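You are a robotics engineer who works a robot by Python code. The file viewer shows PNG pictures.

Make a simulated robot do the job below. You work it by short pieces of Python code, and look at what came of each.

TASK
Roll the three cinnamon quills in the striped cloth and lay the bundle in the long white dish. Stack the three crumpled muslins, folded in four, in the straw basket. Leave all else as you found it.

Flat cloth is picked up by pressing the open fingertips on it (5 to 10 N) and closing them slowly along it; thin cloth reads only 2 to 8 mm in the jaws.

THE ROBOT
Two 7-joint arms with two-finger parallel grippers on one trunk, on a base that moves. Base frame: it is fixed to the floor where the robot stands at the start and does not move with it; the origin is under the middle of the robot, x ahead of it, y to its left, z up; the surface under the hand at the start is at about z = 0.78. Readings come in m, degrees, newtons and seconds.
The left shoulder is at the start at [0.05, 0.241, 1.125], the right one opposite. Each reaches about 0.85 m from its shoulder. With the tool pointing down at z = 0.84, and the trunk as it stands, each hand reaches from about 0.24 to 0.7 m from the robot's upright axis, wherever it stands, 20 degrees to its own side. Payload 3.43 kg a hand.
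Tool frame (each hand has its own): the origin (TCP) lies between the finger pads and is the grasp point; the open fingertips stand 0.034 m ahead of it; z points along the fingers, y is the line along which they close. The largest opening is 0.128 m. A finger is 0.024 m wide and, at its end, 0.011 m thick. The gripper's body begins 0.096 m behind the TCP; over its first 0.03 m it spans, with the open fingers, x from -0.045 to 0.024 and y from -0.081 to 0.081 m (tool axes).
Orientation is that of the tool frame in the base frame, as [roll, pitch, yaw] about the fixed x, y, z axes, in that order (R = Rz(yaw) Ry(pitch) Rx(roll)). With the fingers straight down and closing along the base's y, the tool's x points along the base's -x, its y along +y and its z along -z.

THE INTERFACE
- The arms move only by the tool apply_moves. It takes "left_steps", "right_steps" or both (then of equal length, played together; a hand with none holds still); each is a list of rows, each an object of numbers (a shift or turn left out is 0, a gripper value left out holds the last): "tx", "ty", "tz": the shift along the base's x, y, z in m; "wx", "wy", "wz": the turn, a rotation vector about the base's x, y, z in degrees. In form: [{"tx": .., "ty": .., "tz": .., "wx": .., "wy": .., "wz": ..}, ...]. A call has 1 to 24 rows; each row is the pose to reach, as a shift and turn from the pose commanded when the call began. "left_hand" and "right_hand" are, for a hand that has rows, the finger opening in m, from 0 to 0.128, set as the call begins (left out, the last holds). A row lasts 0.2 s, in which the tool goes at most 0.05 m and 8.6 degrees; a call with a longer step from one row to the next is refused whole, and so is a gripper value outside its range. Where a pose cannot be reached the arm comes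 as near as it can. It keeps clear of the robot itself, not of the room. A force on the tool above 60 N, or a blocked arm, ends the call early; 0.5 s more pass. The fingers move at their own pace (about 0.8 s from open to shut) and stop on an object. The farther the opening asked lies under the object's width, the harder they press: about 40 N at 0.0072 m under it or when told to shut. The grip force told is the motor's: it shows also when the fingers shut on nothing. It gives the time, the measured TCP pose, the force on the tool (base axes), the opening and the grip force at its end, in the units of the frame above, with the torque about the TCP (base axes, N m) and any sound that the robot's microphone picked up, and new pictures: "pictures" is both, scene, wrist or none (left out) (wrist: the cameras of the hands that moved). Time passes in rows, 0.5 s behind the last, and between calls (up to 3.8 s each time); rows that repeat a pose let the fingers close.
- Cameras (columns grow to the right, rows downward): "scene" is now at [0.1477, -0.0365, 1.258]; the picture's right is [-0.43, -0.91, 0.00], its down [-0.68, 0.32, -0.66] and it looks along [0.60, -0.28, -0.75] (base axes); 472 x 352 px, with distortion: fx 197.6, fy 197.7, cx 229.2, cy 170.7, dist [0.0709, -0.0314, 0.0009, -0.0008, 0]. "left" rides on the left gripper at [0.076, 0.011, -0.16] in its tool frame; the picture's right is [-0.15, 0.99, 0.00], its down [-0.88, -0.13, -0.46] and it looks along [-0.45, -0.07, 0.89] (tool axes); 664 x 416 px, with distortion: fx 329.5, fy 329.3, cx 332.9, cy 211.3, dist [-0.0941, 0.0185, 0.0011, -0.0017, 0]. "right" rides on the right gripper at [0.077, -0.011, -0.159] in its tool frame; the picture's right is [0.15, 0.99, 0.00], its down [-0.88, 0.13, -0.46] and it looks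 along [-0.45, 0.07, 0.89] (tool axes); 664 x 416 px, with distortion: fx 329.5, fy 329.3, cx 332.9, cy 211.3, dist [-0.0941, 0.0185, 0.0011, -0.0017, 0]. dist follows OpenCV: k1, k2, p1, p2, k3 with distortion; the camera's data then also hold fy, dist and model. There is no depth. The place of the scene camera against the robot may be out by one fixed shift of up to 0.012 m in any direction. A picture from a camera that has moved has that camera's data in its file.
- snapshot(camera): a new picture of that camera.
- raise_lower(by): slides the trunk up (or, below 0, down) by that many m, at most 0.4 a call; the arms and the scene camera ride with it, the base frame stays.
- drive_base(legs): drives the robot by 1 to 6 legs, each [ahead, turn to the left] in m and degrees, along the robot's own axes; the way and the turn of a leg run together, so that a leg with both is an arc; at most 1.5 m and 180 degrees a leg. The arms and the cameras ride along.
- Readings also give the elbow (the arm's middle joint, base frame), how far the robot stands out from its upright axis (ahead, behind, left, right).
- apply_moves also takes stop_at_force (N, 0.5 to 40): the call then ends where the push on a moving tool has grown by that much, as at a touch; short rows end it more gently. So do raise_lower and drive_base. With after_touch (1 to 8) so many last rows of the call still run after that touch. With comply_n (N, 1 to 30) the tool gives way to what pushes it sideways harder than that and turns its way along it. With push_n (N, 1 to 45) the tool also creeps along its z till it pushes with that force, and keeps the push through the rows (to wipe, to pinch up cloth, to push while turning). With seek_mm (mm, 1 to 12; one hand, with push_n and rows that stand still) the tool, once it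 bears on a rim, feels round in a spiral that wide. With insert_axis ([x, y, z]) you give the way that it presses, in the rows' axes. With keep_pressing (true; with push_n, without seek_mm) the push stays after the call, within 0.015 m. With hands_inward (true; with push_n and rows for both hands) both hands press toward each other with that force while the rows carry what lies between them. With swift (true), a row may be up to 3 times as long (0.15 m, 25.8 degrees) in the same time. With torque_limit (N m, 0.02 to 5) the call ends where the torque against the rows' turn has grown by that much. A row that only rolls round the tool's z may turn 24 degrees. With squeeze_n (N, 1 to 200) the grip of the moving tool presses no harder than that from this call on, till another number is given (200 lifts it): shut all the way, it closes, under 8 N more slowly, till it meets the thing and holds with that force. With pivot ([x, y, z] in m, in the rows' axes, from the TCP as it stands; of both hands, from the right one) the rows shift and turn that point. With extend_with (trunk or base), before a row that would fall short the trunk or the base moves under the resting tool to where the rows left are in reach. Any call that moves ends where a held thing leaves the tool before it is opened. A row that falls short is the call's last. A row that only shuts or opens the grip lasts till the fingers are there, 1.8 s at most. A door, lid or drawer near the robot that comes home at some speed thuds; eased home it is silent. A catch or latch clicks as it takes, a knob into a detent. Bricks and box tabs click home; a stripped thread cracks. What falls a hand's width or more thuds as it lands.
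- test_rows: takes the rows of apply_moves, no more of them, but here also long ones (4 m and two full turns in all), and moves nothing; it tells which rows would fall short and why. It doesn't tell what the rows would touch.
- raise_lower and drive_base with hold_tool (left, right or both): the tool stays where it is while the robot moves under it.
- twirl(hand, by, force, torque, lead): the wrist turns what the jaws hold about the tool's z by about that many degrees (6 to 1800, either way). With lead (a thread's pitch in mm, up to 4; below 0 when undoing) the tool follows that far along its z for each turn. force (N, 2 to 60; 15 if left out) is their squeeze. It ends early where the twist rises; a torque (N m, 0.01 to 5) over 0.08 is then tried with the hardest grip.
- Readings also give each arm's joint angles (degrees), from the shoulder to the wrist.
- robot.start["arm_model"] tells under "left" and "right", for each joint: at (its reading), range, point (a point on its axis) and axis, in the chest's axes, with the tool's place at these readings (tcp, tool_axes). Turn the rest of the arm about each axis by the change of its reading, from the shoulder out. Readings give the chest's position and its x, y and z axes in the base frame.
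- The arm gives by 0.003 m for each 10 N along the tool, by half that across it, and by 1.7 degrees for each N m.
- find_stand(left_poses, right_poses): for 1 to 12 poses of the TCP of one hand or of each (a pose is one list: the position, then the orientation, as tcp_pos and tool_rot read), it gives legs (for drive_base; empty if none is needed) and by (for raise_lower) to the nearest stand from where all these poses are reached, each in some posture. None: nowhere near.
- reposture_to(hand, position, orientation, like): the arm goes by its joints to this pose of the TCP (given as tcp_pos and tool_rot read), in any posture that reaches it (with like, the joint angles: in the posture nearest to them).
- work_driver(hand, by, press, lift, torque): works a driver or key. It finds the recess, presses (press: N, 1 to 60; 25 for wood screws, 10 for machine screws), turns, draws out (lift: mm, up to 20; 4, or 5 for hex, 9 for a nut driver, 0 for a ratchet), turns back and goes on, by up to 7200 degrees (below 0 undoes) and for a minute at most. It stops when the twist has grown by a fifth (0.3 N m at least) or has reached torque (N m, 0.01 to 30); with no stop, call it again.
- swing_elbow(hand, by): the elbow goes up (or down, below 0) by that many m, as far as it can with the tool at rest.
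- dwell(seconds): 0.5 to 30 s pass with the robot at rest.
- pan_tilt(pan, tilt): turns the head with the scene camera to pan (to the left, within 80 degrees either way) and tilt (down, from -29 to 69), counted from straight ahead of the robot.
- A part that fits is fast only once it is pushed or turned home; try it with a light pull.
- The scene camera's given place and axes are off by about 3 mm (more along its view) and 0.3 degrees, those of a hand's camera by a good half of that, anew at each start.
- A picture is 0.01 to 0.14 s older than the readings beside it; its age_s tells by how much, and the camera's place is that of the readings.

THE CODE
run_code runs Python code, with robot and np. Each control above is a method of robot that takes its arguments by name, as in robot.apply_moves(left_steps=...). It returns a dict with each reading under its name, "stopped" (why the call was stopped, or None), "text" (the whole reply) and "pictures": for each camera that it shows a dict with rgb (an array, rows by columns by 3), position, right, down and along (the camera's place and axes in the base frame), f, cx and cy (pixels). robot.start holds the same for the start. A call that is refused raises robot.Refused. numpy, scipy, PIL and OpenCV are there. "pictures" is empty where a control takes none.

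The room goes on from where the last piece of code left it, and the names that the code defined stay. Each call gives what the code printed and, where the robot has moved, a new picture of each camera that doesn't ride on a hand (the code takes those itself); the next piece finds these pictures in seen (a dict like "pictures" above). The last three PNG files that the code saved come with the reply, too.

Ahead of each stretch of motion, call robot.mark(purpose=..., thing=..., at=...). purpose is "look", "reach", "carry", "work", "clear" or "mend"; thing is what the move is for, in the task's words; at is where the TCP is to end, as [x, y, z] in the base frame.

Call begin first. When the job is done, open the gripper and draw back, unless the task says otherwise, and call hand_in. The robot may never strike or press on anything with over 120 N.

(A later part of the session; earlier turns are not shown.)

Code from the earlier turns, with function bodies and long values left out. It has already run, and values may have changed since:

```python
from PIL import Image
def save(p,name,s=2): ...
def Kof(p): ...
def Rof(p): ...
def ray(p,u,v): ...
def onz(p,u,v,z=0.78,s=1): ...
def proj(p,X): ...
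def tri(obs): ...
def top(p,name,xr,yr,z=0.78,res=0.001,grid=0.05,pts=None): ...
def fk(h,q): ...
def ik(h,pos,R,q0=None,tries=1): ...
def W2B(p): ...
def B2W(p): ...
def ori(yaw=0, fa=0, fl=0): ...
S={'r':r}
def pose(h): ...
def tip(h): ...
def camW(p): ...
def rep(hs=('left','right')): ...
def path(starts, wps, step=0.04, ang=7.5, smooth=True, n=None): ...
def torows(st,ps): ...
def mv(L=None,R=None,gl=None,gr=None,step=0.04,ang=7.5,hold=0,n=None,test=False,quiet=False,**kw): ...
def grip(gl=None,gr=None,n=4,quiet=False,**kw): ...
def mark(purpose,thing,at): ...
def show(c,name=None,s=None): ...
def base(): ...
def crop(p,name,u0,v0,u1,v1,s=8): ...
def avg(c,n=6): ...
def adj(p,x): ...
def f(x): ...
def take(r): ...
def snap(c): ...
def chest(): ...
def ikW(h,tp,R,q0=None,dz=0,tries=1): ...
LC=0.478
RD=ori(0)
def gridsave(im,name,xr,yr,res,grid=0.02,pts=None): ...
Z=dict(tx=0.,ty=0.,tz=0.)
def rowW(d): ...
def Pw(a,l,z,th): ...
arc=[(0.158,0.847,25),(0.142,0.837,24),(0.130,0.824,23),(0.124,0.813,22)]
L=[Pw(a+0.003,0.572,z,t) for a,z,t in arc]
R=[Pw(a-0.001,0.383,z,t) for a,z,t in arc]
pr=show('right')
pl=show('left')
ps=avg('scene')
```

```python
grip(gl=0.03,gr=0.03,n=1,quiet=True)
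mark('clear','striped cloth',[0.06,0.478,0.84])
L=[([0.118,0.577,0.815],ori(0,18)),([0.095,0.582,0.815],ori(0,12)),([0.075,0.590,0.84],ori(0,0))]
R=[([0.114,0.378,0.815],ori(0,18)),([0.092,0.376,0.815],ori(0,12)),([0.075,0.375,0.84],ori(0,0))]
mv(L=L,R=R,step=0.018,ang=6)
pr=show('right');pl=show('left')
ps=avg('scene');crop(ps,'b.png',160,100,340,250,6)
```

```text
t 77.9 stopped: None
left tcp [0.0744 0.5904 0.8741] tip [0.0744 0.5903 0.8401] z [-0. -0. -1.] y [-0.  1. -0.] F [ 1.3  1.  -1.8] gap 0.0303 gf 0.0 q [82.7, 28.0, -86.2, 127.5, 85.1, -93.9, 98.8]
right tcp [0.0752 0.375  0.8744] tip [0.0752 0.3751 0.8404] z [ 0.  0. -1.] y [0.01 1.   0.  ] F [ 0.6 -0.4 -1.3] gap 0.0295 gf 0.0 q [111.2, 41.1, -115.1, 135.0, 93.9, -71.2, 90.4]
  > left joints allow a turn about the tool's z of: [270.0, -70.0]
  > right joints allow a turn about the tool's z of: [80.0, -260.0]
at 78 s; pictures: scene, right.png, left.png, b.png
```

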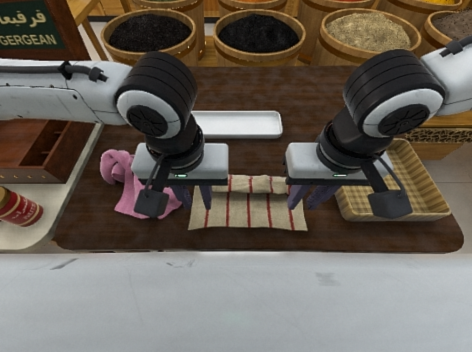

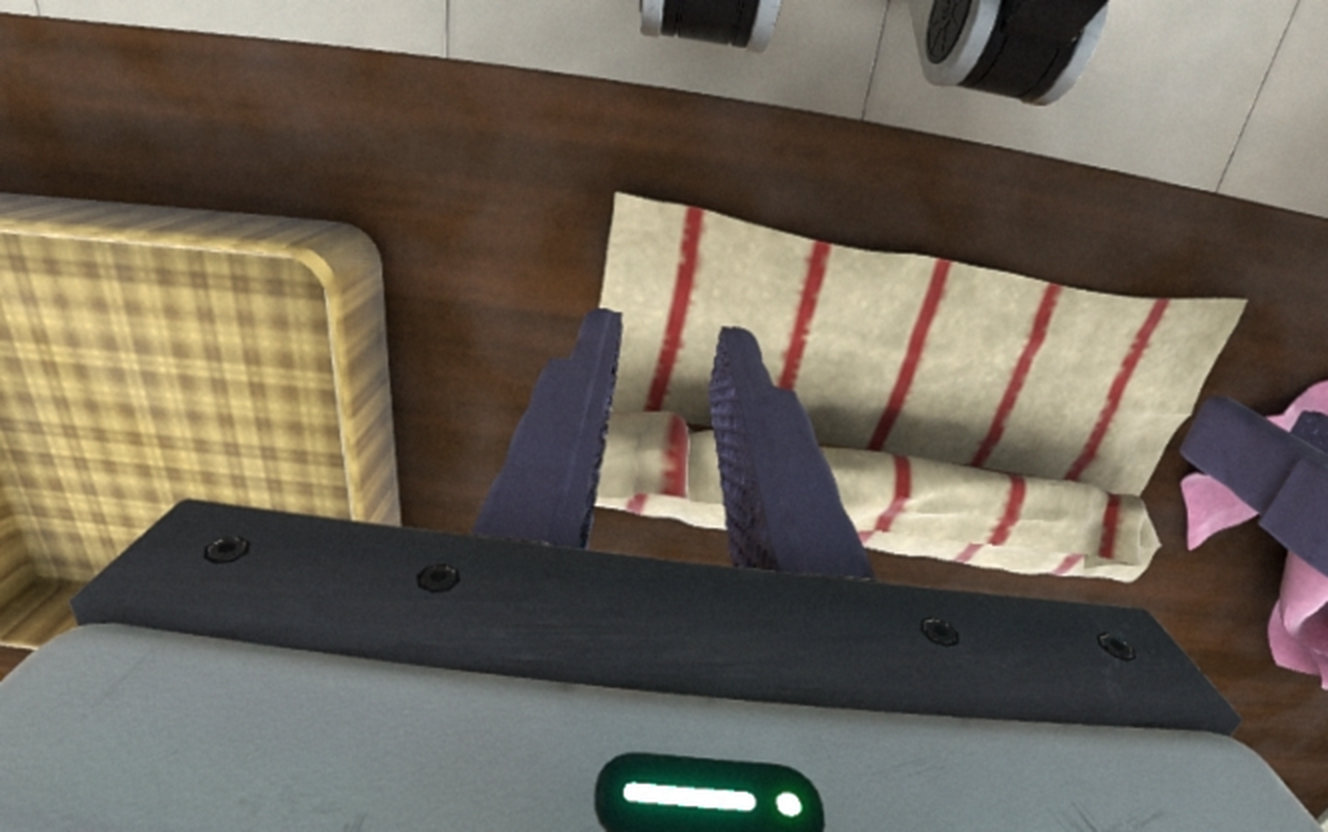

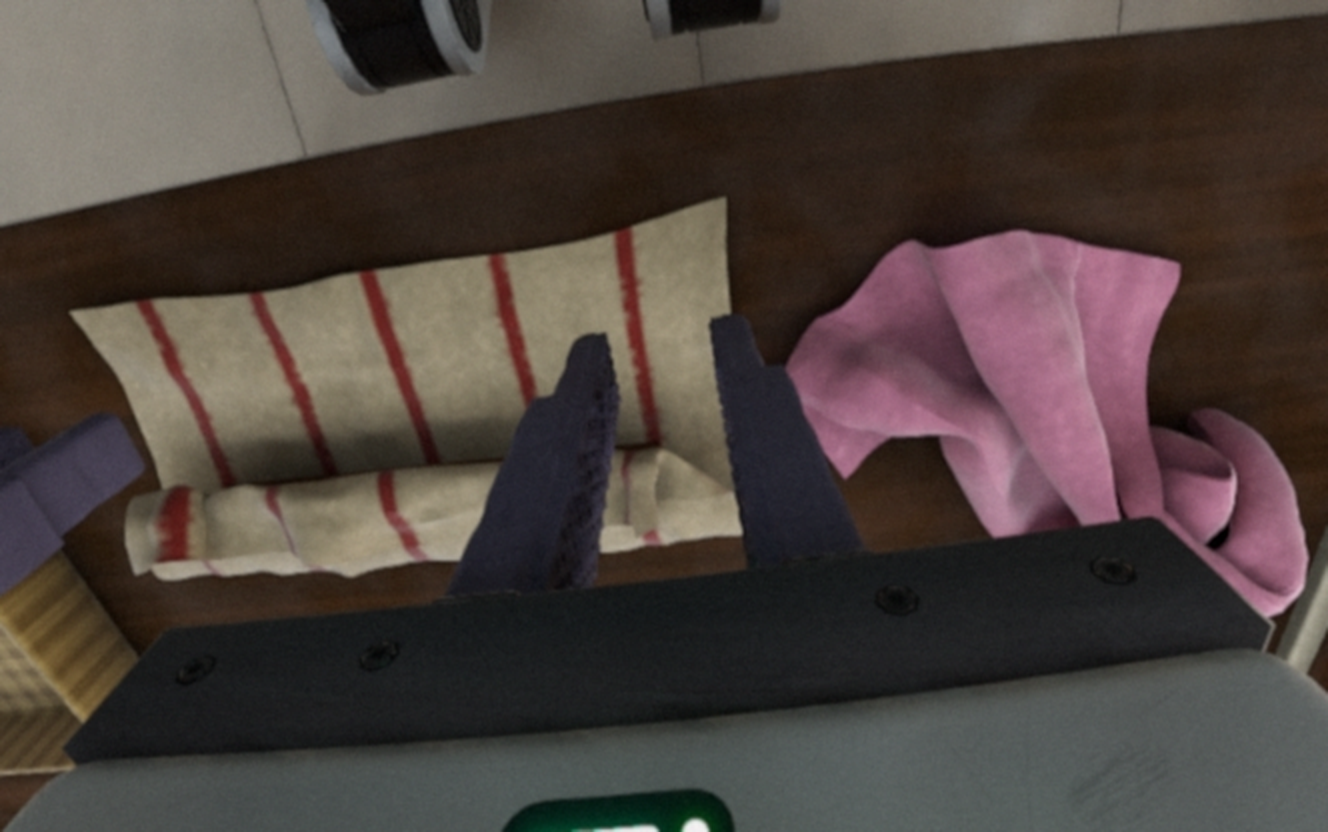

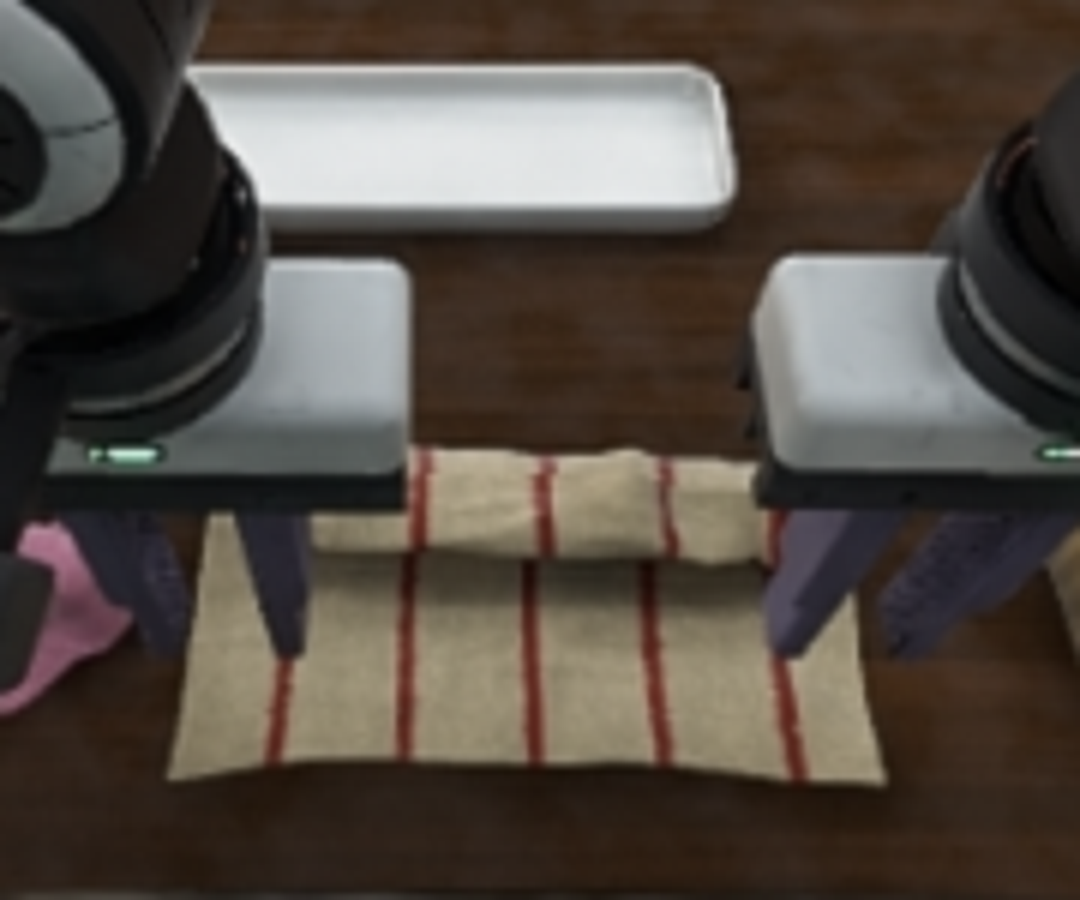

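```python
pr=avg('right');pl=avg('left')
crop(pr,'a.png',280,190,600,310,4);crop(pl,'b.png',50,200,390,310,4)
zs=[0.810,0.816,0.822,0.828]
ims=[]
for z in zs:
    A=top(pl,None,(0.09,0.19),(0.33,0.63),z=z,res=0.0005).astype(float);B=top(pr,None,(0.09,0.19),(0.33,0.63),z=z,res=0.0005).astype(float)
    ims.append(np.hstack([A,B]))
Image.fromarray(np.vstack(ims).astype(np.uint8)).save('c.png')
```

```text
at 78 s; pictures: a.png, b.png, c.png
```

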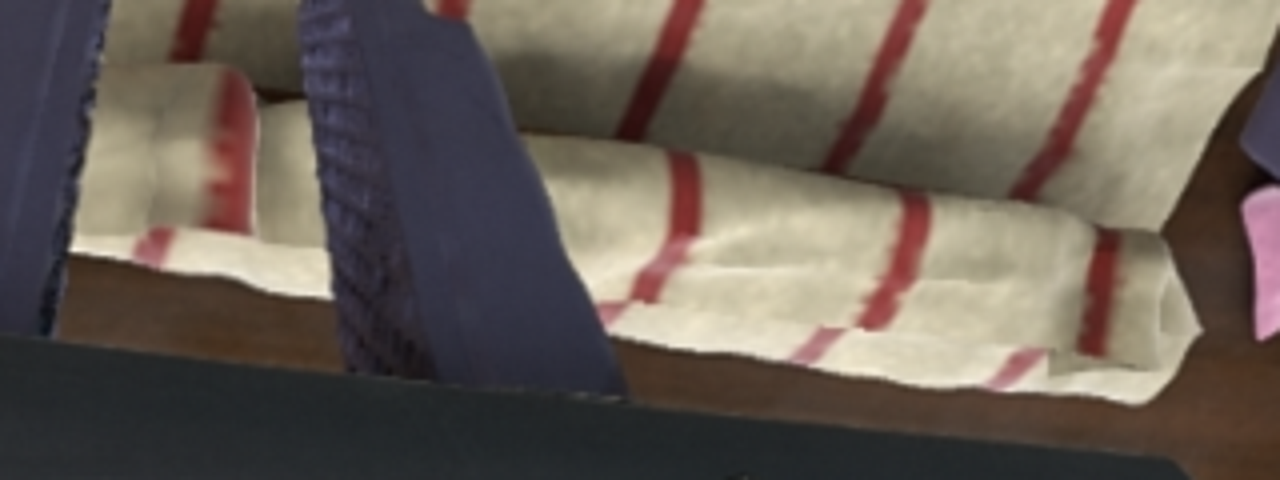

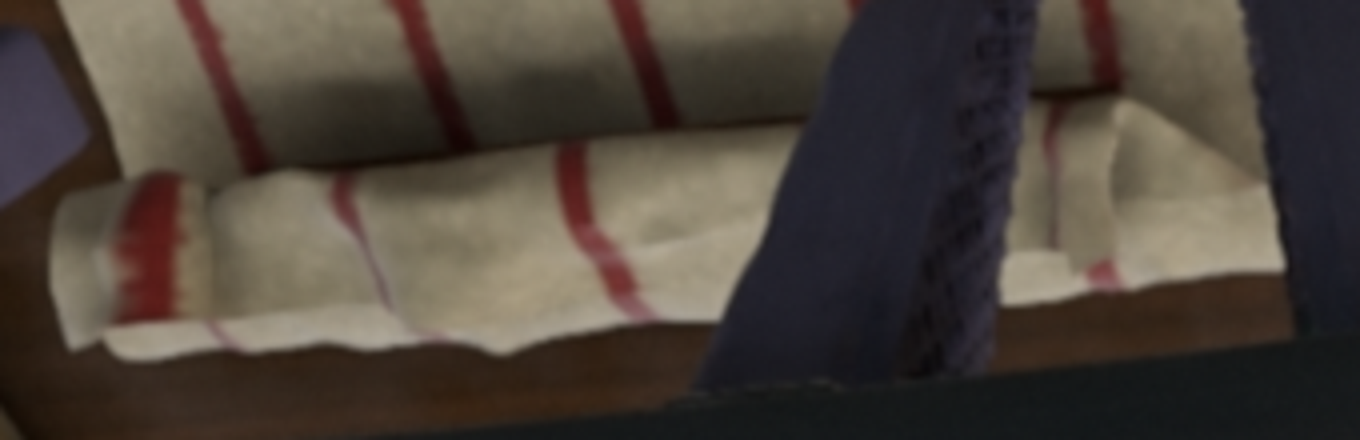

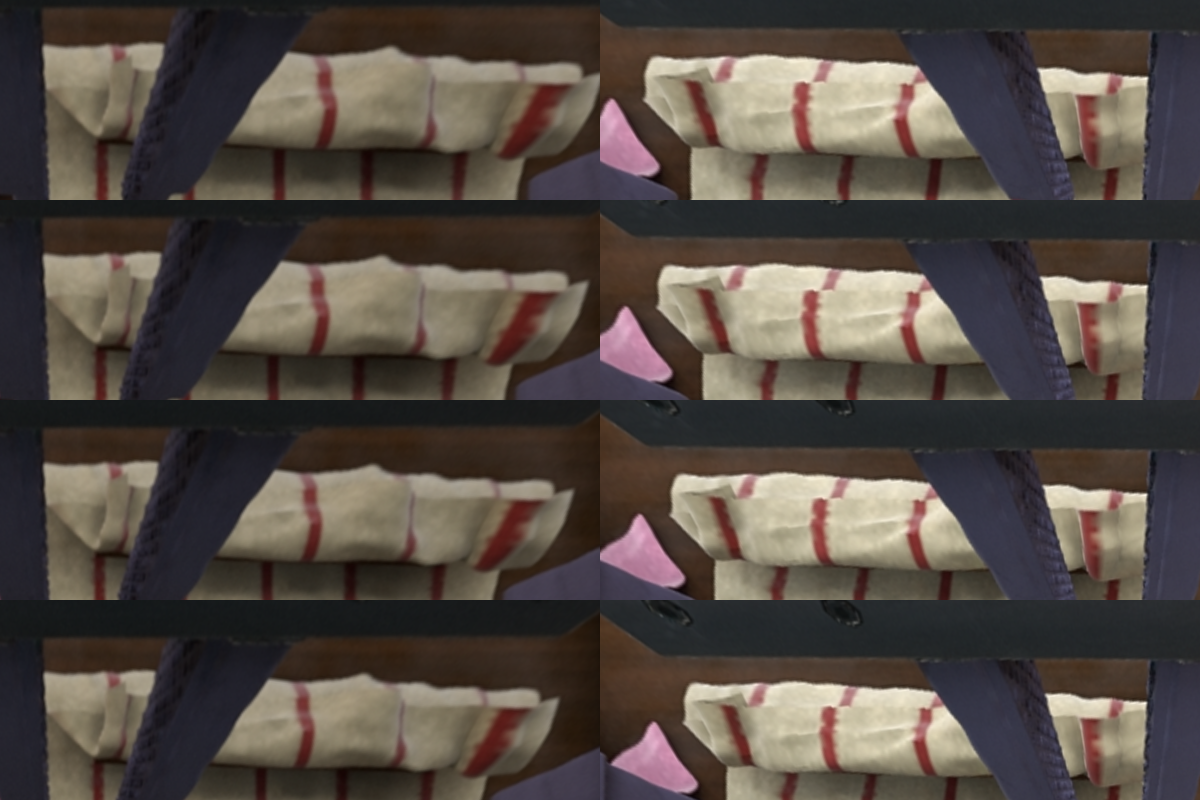

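```python
mark('work','striped cloth',[0.10,0.478,0.797])
def both(seq,dl,lc=LC,da=0.0015):
    return [([a+da,lc+dl,z],R) for a,z,R in seq],[([a-da,lc-dl,z],R) for a,z,R in seq]
L,R=both([(0.12,0.85,RD),(0.17,0.845,RD),(0.18,0.815,RD)],0.085)
mv(L=L,R=R,gl=0.046,gr=0.046,step=0.03,quiet=True)
L,R=both([(0.172,0.8125,RD),(0.158,0.8165,RD),(0.14,0.8185,RD),(0.115,0.8185,RD),(0.102,0.812,RD),(0.097,0.798,RD)],0.085)
mv(L=L,R=R,step=0.012)
pr=avg('right');pl=avg('left');save(pr,'right.png');save(pl,'left.png')
ps=avg('scene');crop(ps,'b.png',160,100,340,250,6)
```

```text
t 81.7 stopped: None
left tcp [0.0986 0.5629 0.8322] tip [0.0987 0.5631 0.7982] z [ 0.  0. -1.] y [-0.  1.  0.] F [1.  2.2 0.2] gap 0.0464 gf 0.1 q [79.3, 22.6, -90.6, 118.6, 78.9, -90.8, 95.7]
right tcp [0.0952 0.3933 0.8319] tip [0.0952 0.3934 0.7979] z [ 0.  0. -1.] y [0.01 1.   0.  ] F [0.5 0.2 0.5] gap 0.0454 gf 0.1 q [104.5, 35.4, -117.3, 128.5, 87.7, -68.0, 91.3]
  > left joints allow a turn about the tool's z of: [270.0, -80.0]
  > right joints allow a turn about the tool's z of: [80.0, -260.0]
at 82 s; pictures: scene, right.png, left.png, b.png
```

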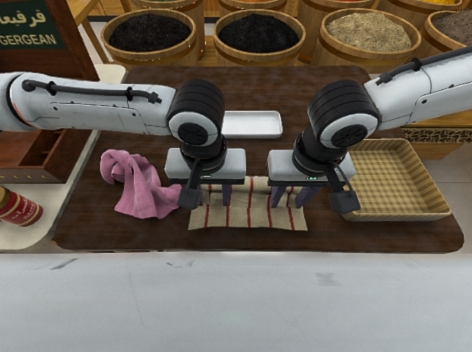

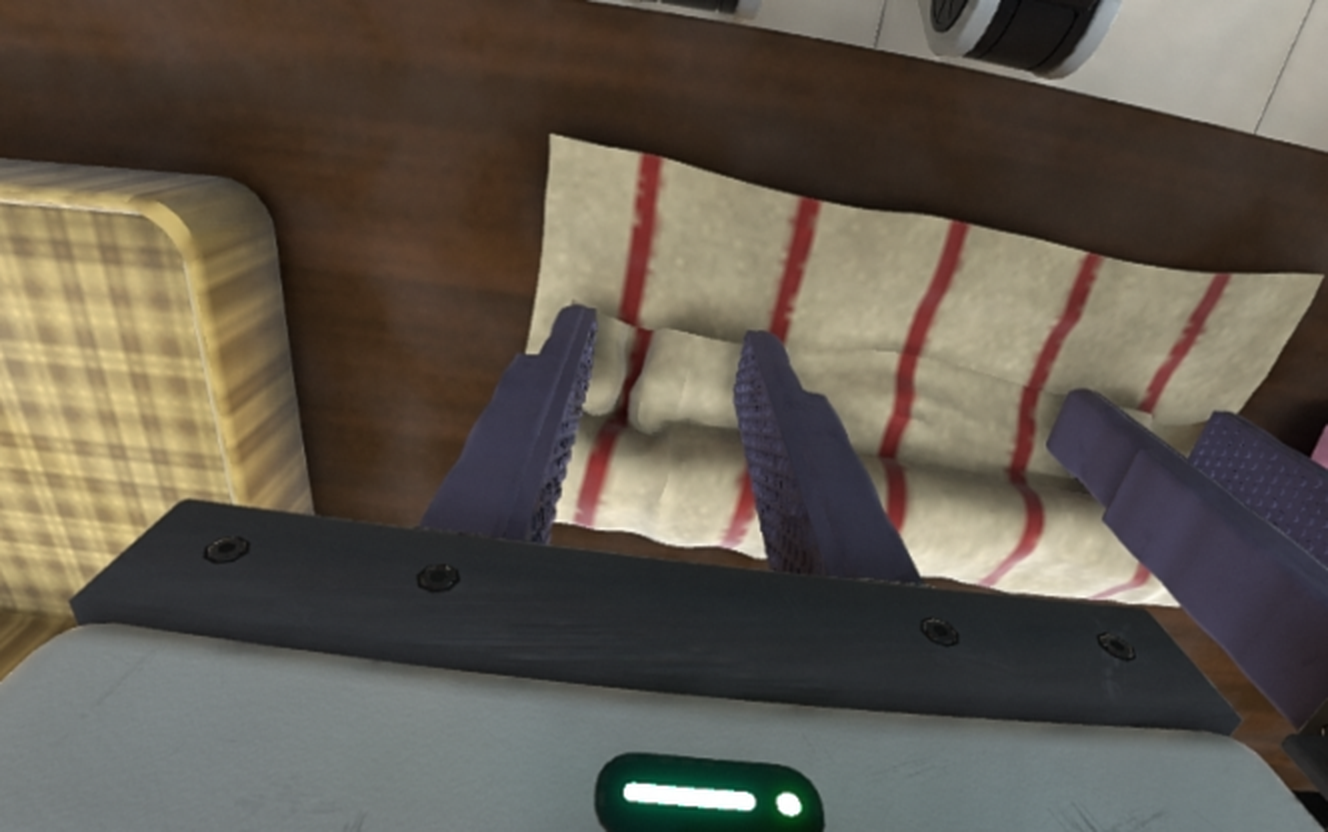

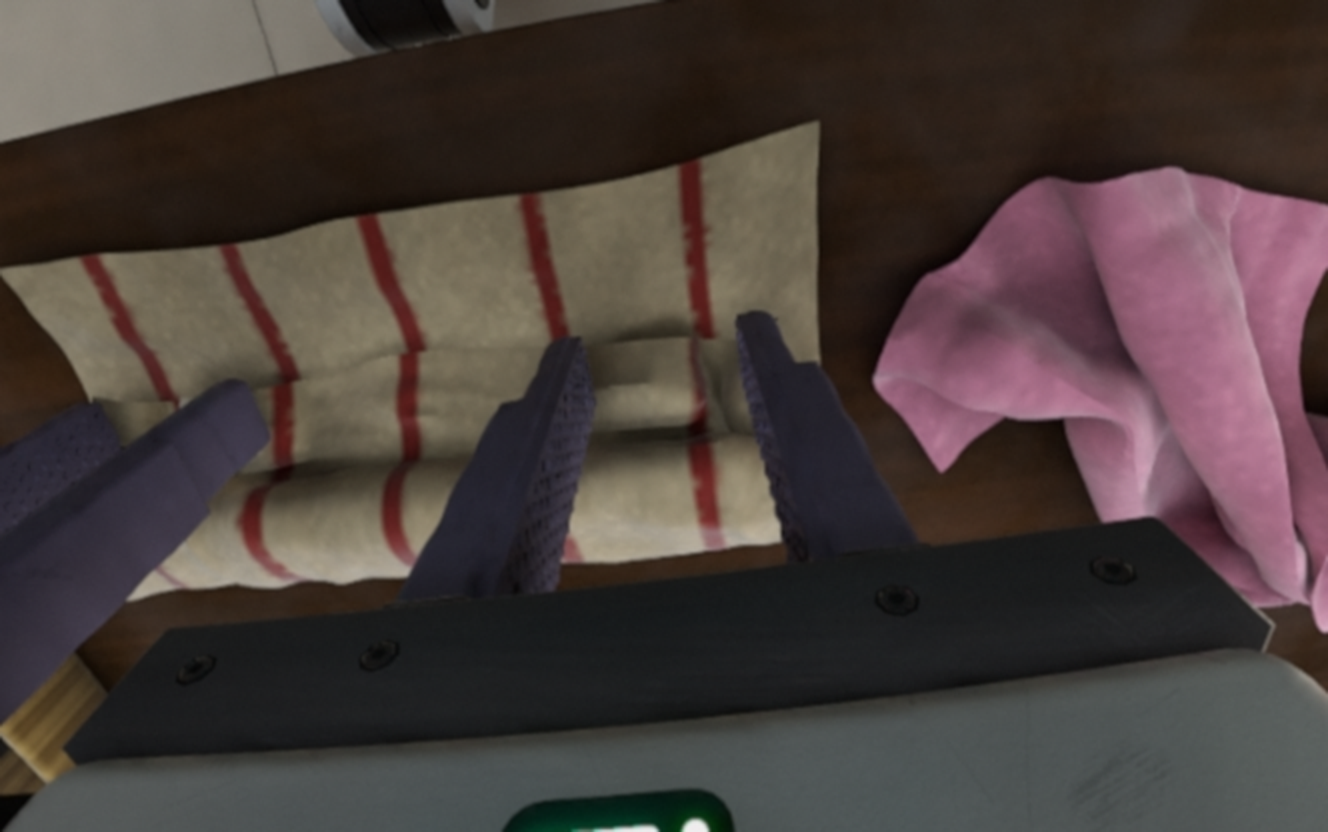

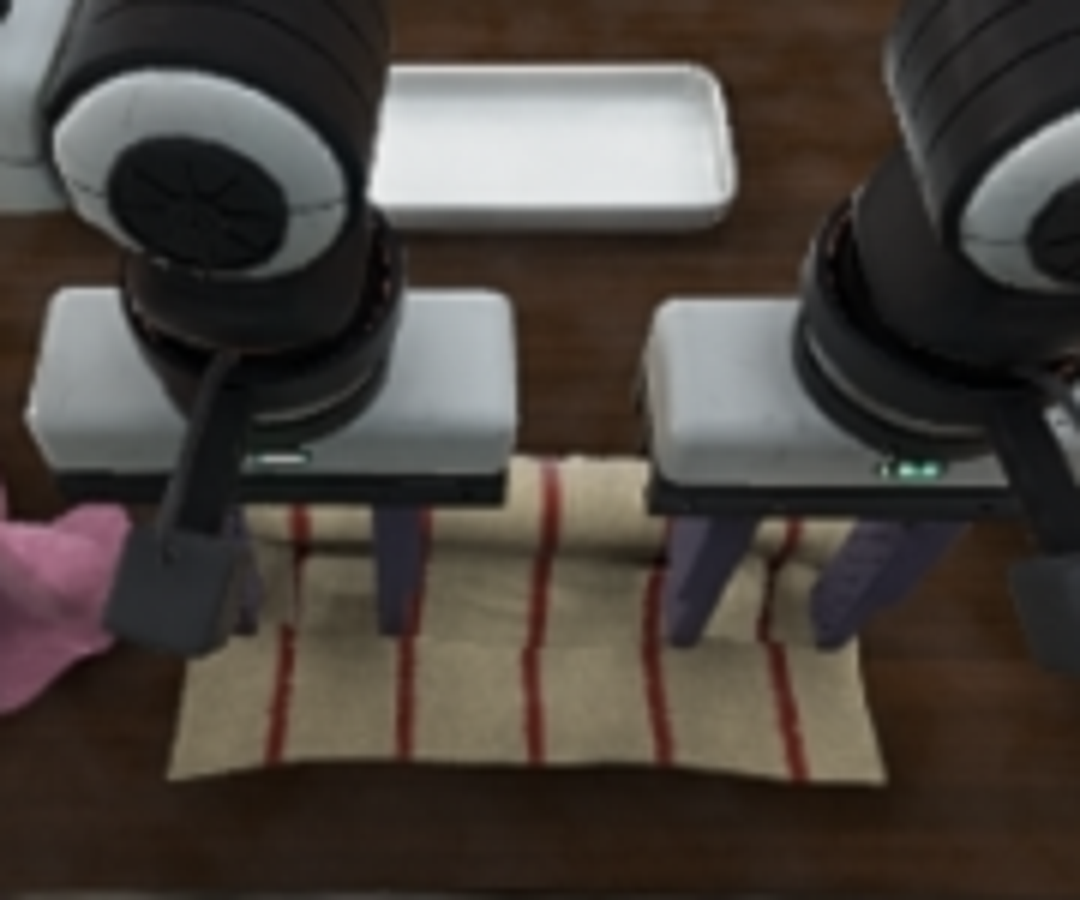

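```python
print('hem edge',tri([(pr,908,353,2),(pl,410,353,2)]))
print('base',tri([(pr,891,458,2),(pl,408,461,2)]))
print('top',tri([(pr,898,495,2),(pl,393,515,2)]))
for a,b in [((551,134),(-2,270)),((652,154),(92,257)),((810,199),(229,246)),((959,222),(369,216)),((1094,255),(529,194)),((1222,275),(690,162)),((1324,274),(819,121))]:
    print(tri([(pr,*a,2),(pl,*b,2)]))
```

```text
hem edge (array([0.08688124, 0.47586538, 0.7812174 ]), [np.float64(0.001853914658887141), np.float64(0.0018539146588871036)])
base (array([0.11752832, 0.4725235 , 0.80177703]), [np.float64(0.0019497732424555777), np.float64(0.0019497732424555976)])
top (array([0.12407407, 0.47123949, 0.81938009]), [np.float64(0.004493778327210691), np.float64(0.004493778327210657)])
(array([0.03331926, 0.35185982, 0.79287228]), [np.float64(0.0011657072173156995), np.float64(0.0011657072173157038)])
(array([0.03569483, 0.38047816, 0.78543933]), [np.float64(0.0014596995622885207), np.float64(0.0014596995622885409)])
(array([0.04125249, 0.42944518, 0.78491463]), [np.float64(0.0012455613044203583), np.float64(0.0012455613044203748)])
(array([0.04051266, 0.47795135, 0.78359702]), [np.float64(0.0012057479873675912), np.float64(0.0012057479873676293)])
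(array([0.04289469, 0.52863148, 0.78060038]), [np.float64(0.0009597137681787546), np.float64(0.0009597137681787484)])
(array([0.04113187, 0.57919298, 0.77966345]), [np.float64(0.0009077282428310581), np.float64(0.0009077282428310443)])
(array([0.03426975, 0.61929519, 0.77898916]), [np.float64(0.0013088233623357146), np.float64(0.0013088233623357178)])
at 82 s; pictures: none, as the robot has not moved
```

```python
mark('work','striped cloth',[0.103,0.478,0.784])
L,R=both([(0.078,0.798,RD),(0.069,0.789,RD),(0.073,0.7835,RD),(0.104,0.7835,RD)],0.085)
mv(L=L,R=R,step=0.012,quiet=True)
mark('reach','striped cloth',[0.038,0.478,0.784])
L=[([0.100,0.565,0.80],RD),([0.06,0.585,0.815],RD),([0.040,0.592,0.81],RD)]
R=[([0.097,0.392,0.80],RD),([0.06,0.380,0.815],RD),([0.038,0.377,0.81],RD)]
mv(L=L,R=R,gl=0.032,gr=0.032,step=0.025)
pr=avg('right');pl=avg('left');save(pr,'right.png');save(pl,'left.png')
im=np.hstack([top(pl,None,(0.0,0.2),(0.48,0.66),z=0.783,res=0.0004),top(pr,None,(0.0,0.2),(0.30,0.48),z=0.783,res=0.0004)])
gridsave(im,'a.png',(0.0,0.2),(0.30,0.66),0.0004)
```

```text
t 85.0 stopped: None
left tcp [0.0404 0.5921 0.8445] tip [0.0406 0.5922 0.8105] z [ 0.01  0.   -1.  ] y [-0.  1.  0.] F [ 1.4  0.5 -0.8] gap 0.0329 gf 0.1 q [79.5, 27.2, -90.6, 133.0, 79.2, -92.6, 105.4]
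right tcp [0.0382 0.377  0.8438] tip [0.0383 0.3771 0.8098] z [ 0.01  0.   -1.  ] y [0. 1. 0.] F [ 1.   0.2 -0.4] gap 0.0325 gf 0.1 q [107.6, 39.0, -118.6, 141.5, 84.6, -68.5, 100.5]
  > left joints allow a turn about the tool's z of: [280.0, -70.0]
  > right joints allow a turn about the tool's z of: [70.0, -270.0]
at 85 s; pictures: scene, right.png, left.png, a.png
```

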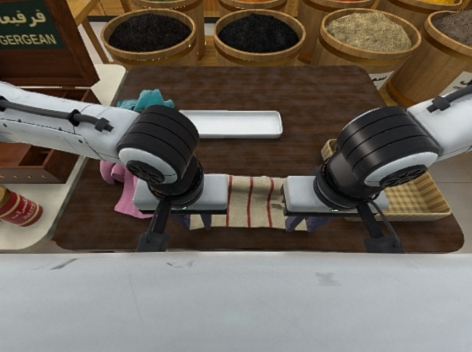

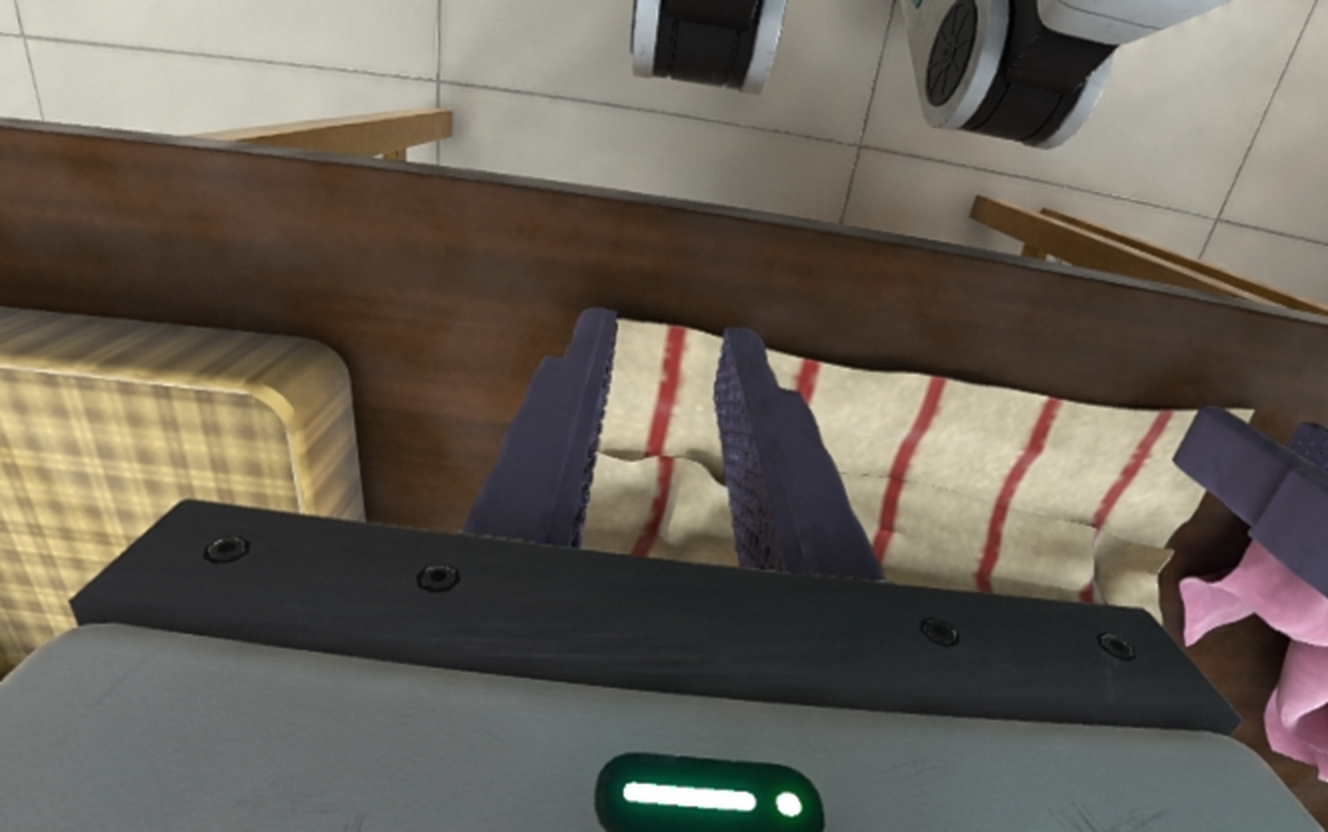

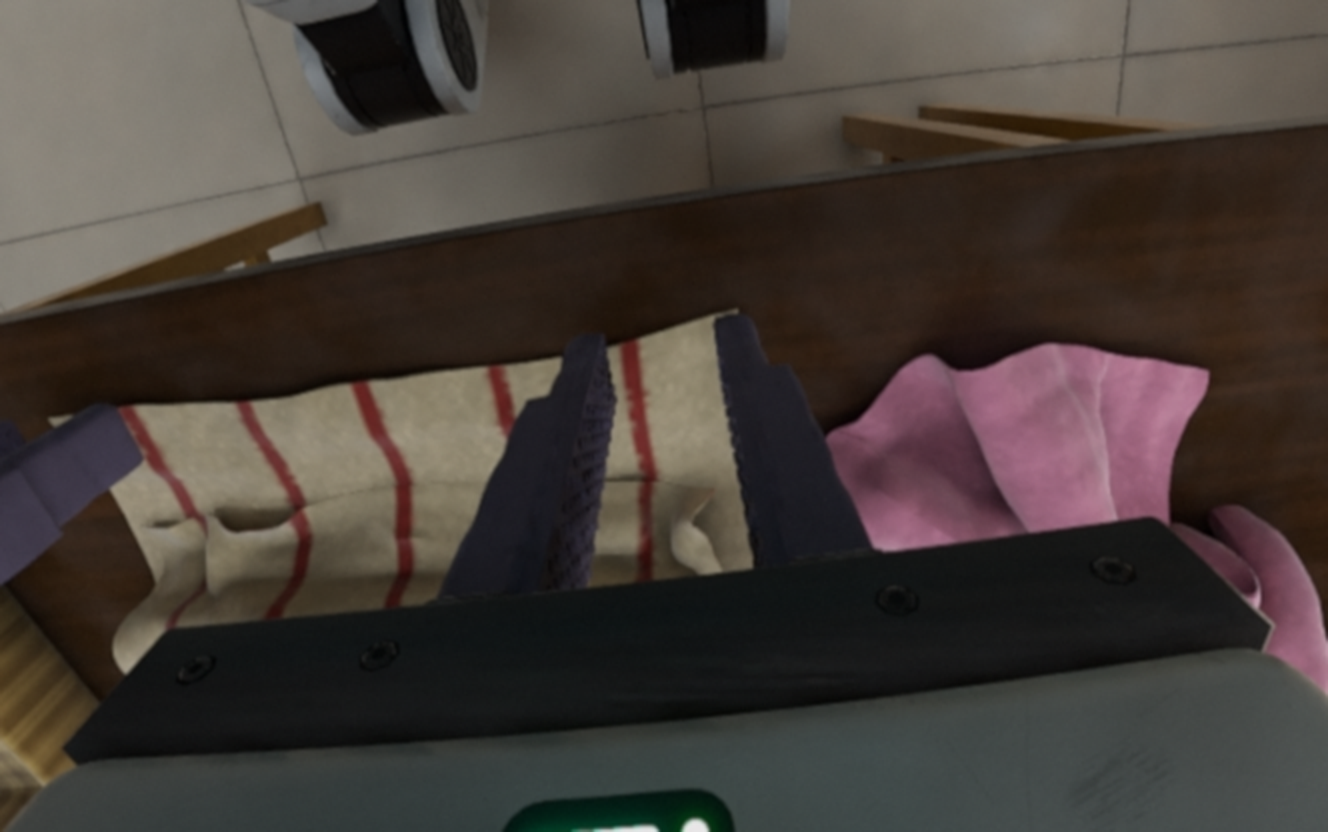

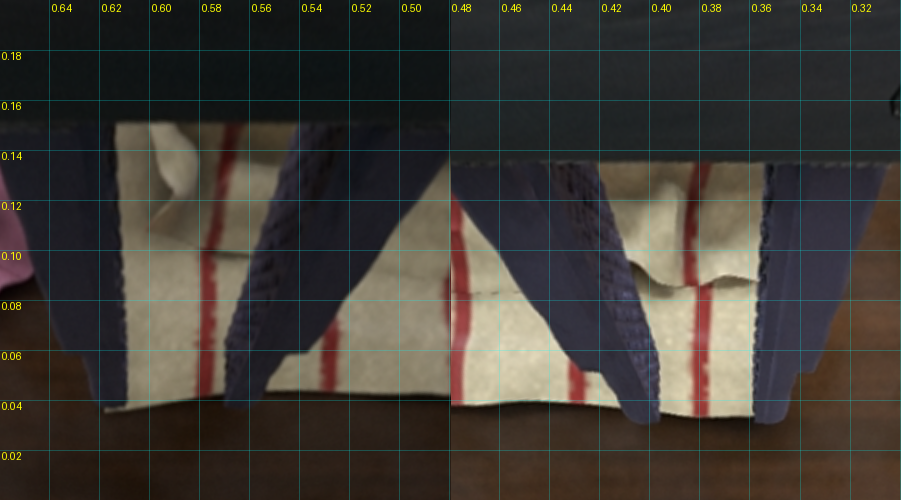

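```python
def pinch(pL=None,pR=None,RLo=None,RRo=None,dL=(0,0,0),dR=(0,0,0),f=7,sq=20,z0=0.786,quiet=False):
    kw={}
    if pL is not None: kw['L']=[([pL[0],pL[1],z0],RLo)]
    if pR is not None: kw['R']=[([pR[0],pR[1],z0],RRo)]
    mv(step=0.025,quiet=True,**kw)
    hs=[h for h,p in(('left',pL),('right',pR)) if p is not None]
    take(robot.apply_moves(push_n=f,keep_pressing=True,**{h+'_steps':[Z]*4 for h in hs}))
    for h in hs: print(h,'pressed at',tip(h).round(4),S['r'][h+'_wrist_force'][2])
    fr=[0.3,0.6,0.85,1,1,1,1];D={'left':np.array(dL,float),'right':np.array(dR,float)}
    a={h+'_steps':[rowW(D[h]*k) for k in fr] for h in hs};a.update({h+'_hand':0.0 for h in hs})
    take(robot.apply_moves(push_n=f,squeeze_n=sq,**a))
    if not quiet: rep(hs)
pinch([0.0415,0.592],[0.0365,0.377],RD,RD,(0,-0.012,0),(0,0.012,0))
pr=avg('right');pl=avg('left');save(pr,'right.png');save(pl,'left.png')
```

```text
left pressed at [0.0416 0.5917 0.7812] 6.8
right pressed at [0.0364 0.3772 0.7812] 9.5
t 89.0 stopped: None
left tcp [0.0414 0.5797 0.8151] tip [0.0415 0.5796 0.7811] z [ 0. -0. -1.] y [-0.  1. -0.] F [1.3 0.5 7.8] gap 0.0013 gf 40.0 q [75.9, 25.1, -93.7, 130.0, 73.7, -90.6, 105.1]
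right tcp [0.0364 0.3896 0.8151] tip [0.0366 0.3895 0.7811] z [ 0.01 -0.   -1.  ] y [-0.  1. -0.] F [-0.4 -1.9  8.2] gap 0.0065 gf 18.5 q [102.2, 34.6, -120.2, 139.0, 78.6, -67.4, 104.3]
  > left joints allow a turn about the tool's z of: [280.0, -70.0]
  > right joints allow a turn about the tool's z of: [70.0, -280.0]
at 89 s; pictures: scene, right.png, left.png
```

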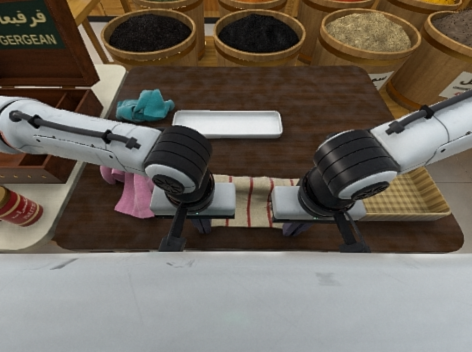

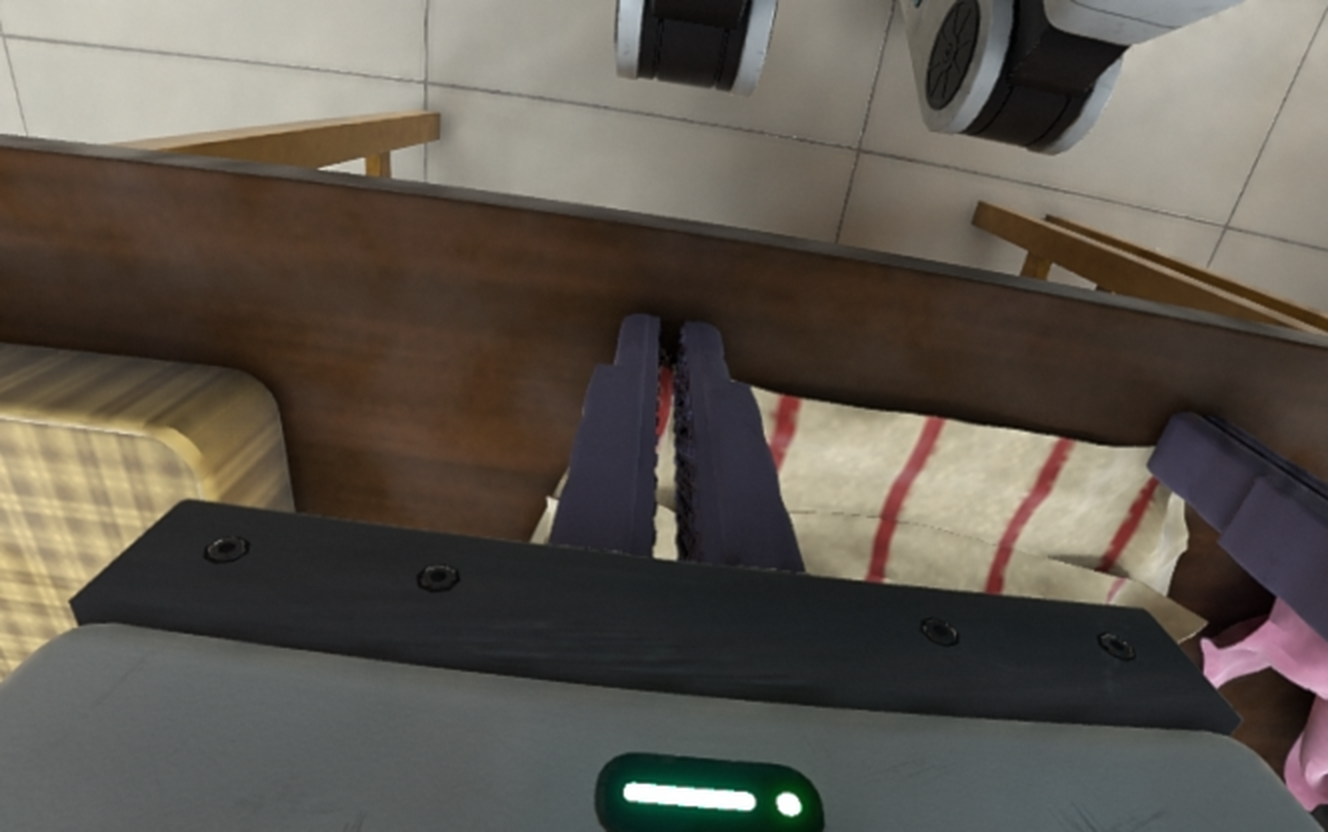

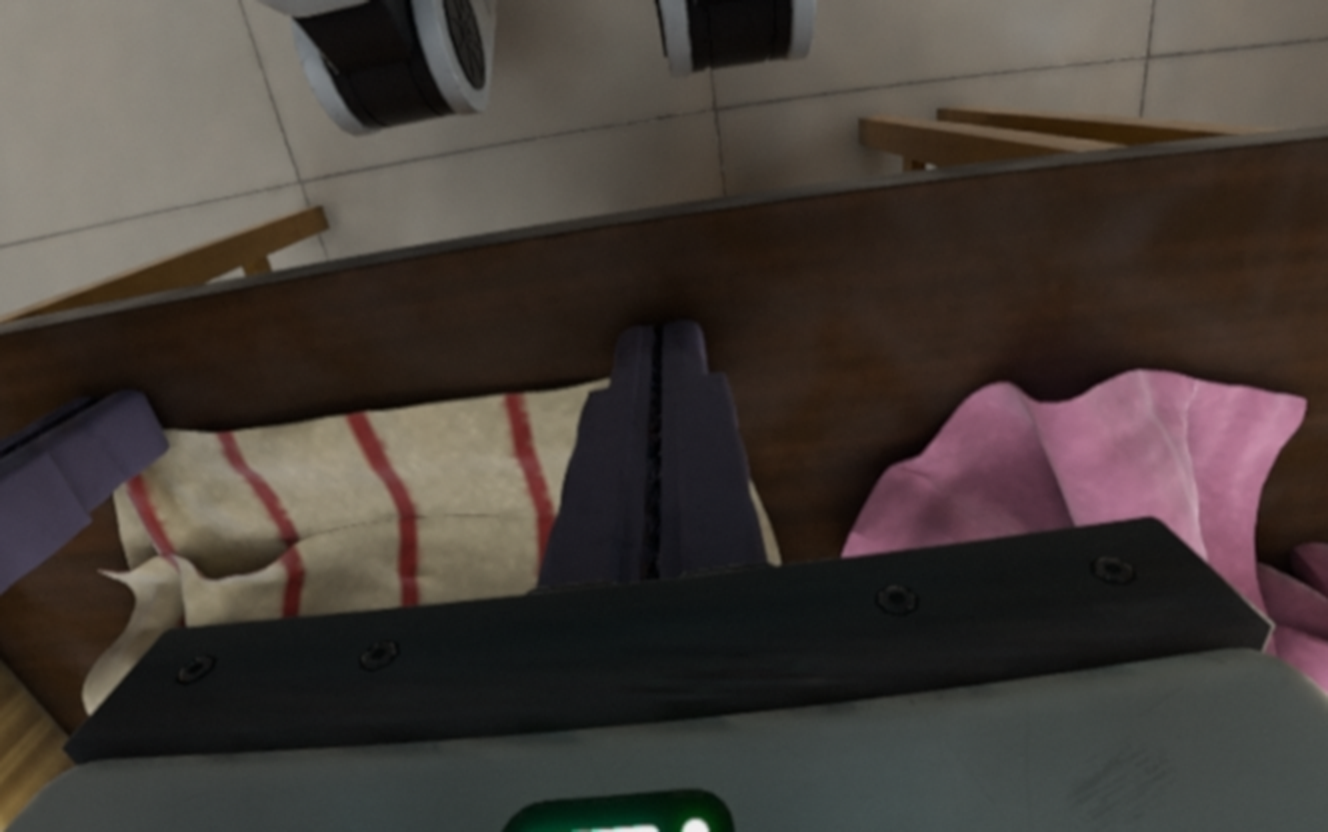

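```python
mark('work','striped cloth',[0.145,0.478,0.83])
def Pf(a,l,z,th):
    R=ori(0,th);return (np.array([a,l,z])+0.010*R[:,0],R)
arc=[(0.052,0.800,-4)]
L=[Pf(a+0.0025,0.579,z,t) for a,z,t in arc];R=[Pf(a-0.0025,0.389,z,t) for a,z,t in arc]
mv(L=L,R=R,step=0.012,ang=5)
pr=avg('right');pl=avg('left');save(pr,'right.png');save(pl,'left.png')
```

```text
t 89.9 stopped: None
left tcp [0.0469 0.5796 0.8314] tip [0.0442 0.5797 0.7975] z [-0.08  0.   -1.  ] y [-0.  1.  0.] F [-0.2  3.  -1.2] gap 0.0016 gf 20.9 q [77.1, 25.5, -90.2, 126.5, 81.7, -91.5, 100.7]
right tcp [0.0421 0.3881 0.8326] tip [0.0395 0.3881 0.7987] z [-0.08  0.   -1.  ] y [-0.  1.  0.] F [-0.5 -0.8  0.3] gap 0.0063 gf 17.9 q [104.2, 36.7, -117.4, 135.6, 89.2, -68.3, 95.8]
  > left joints allow a turn about the tool's z of: [270.0, -70.0]
  > right joints allow a turn about the tool's z of: [70.0, -260.0]
at 90 s; pictures: scene, right.png, left.png
```

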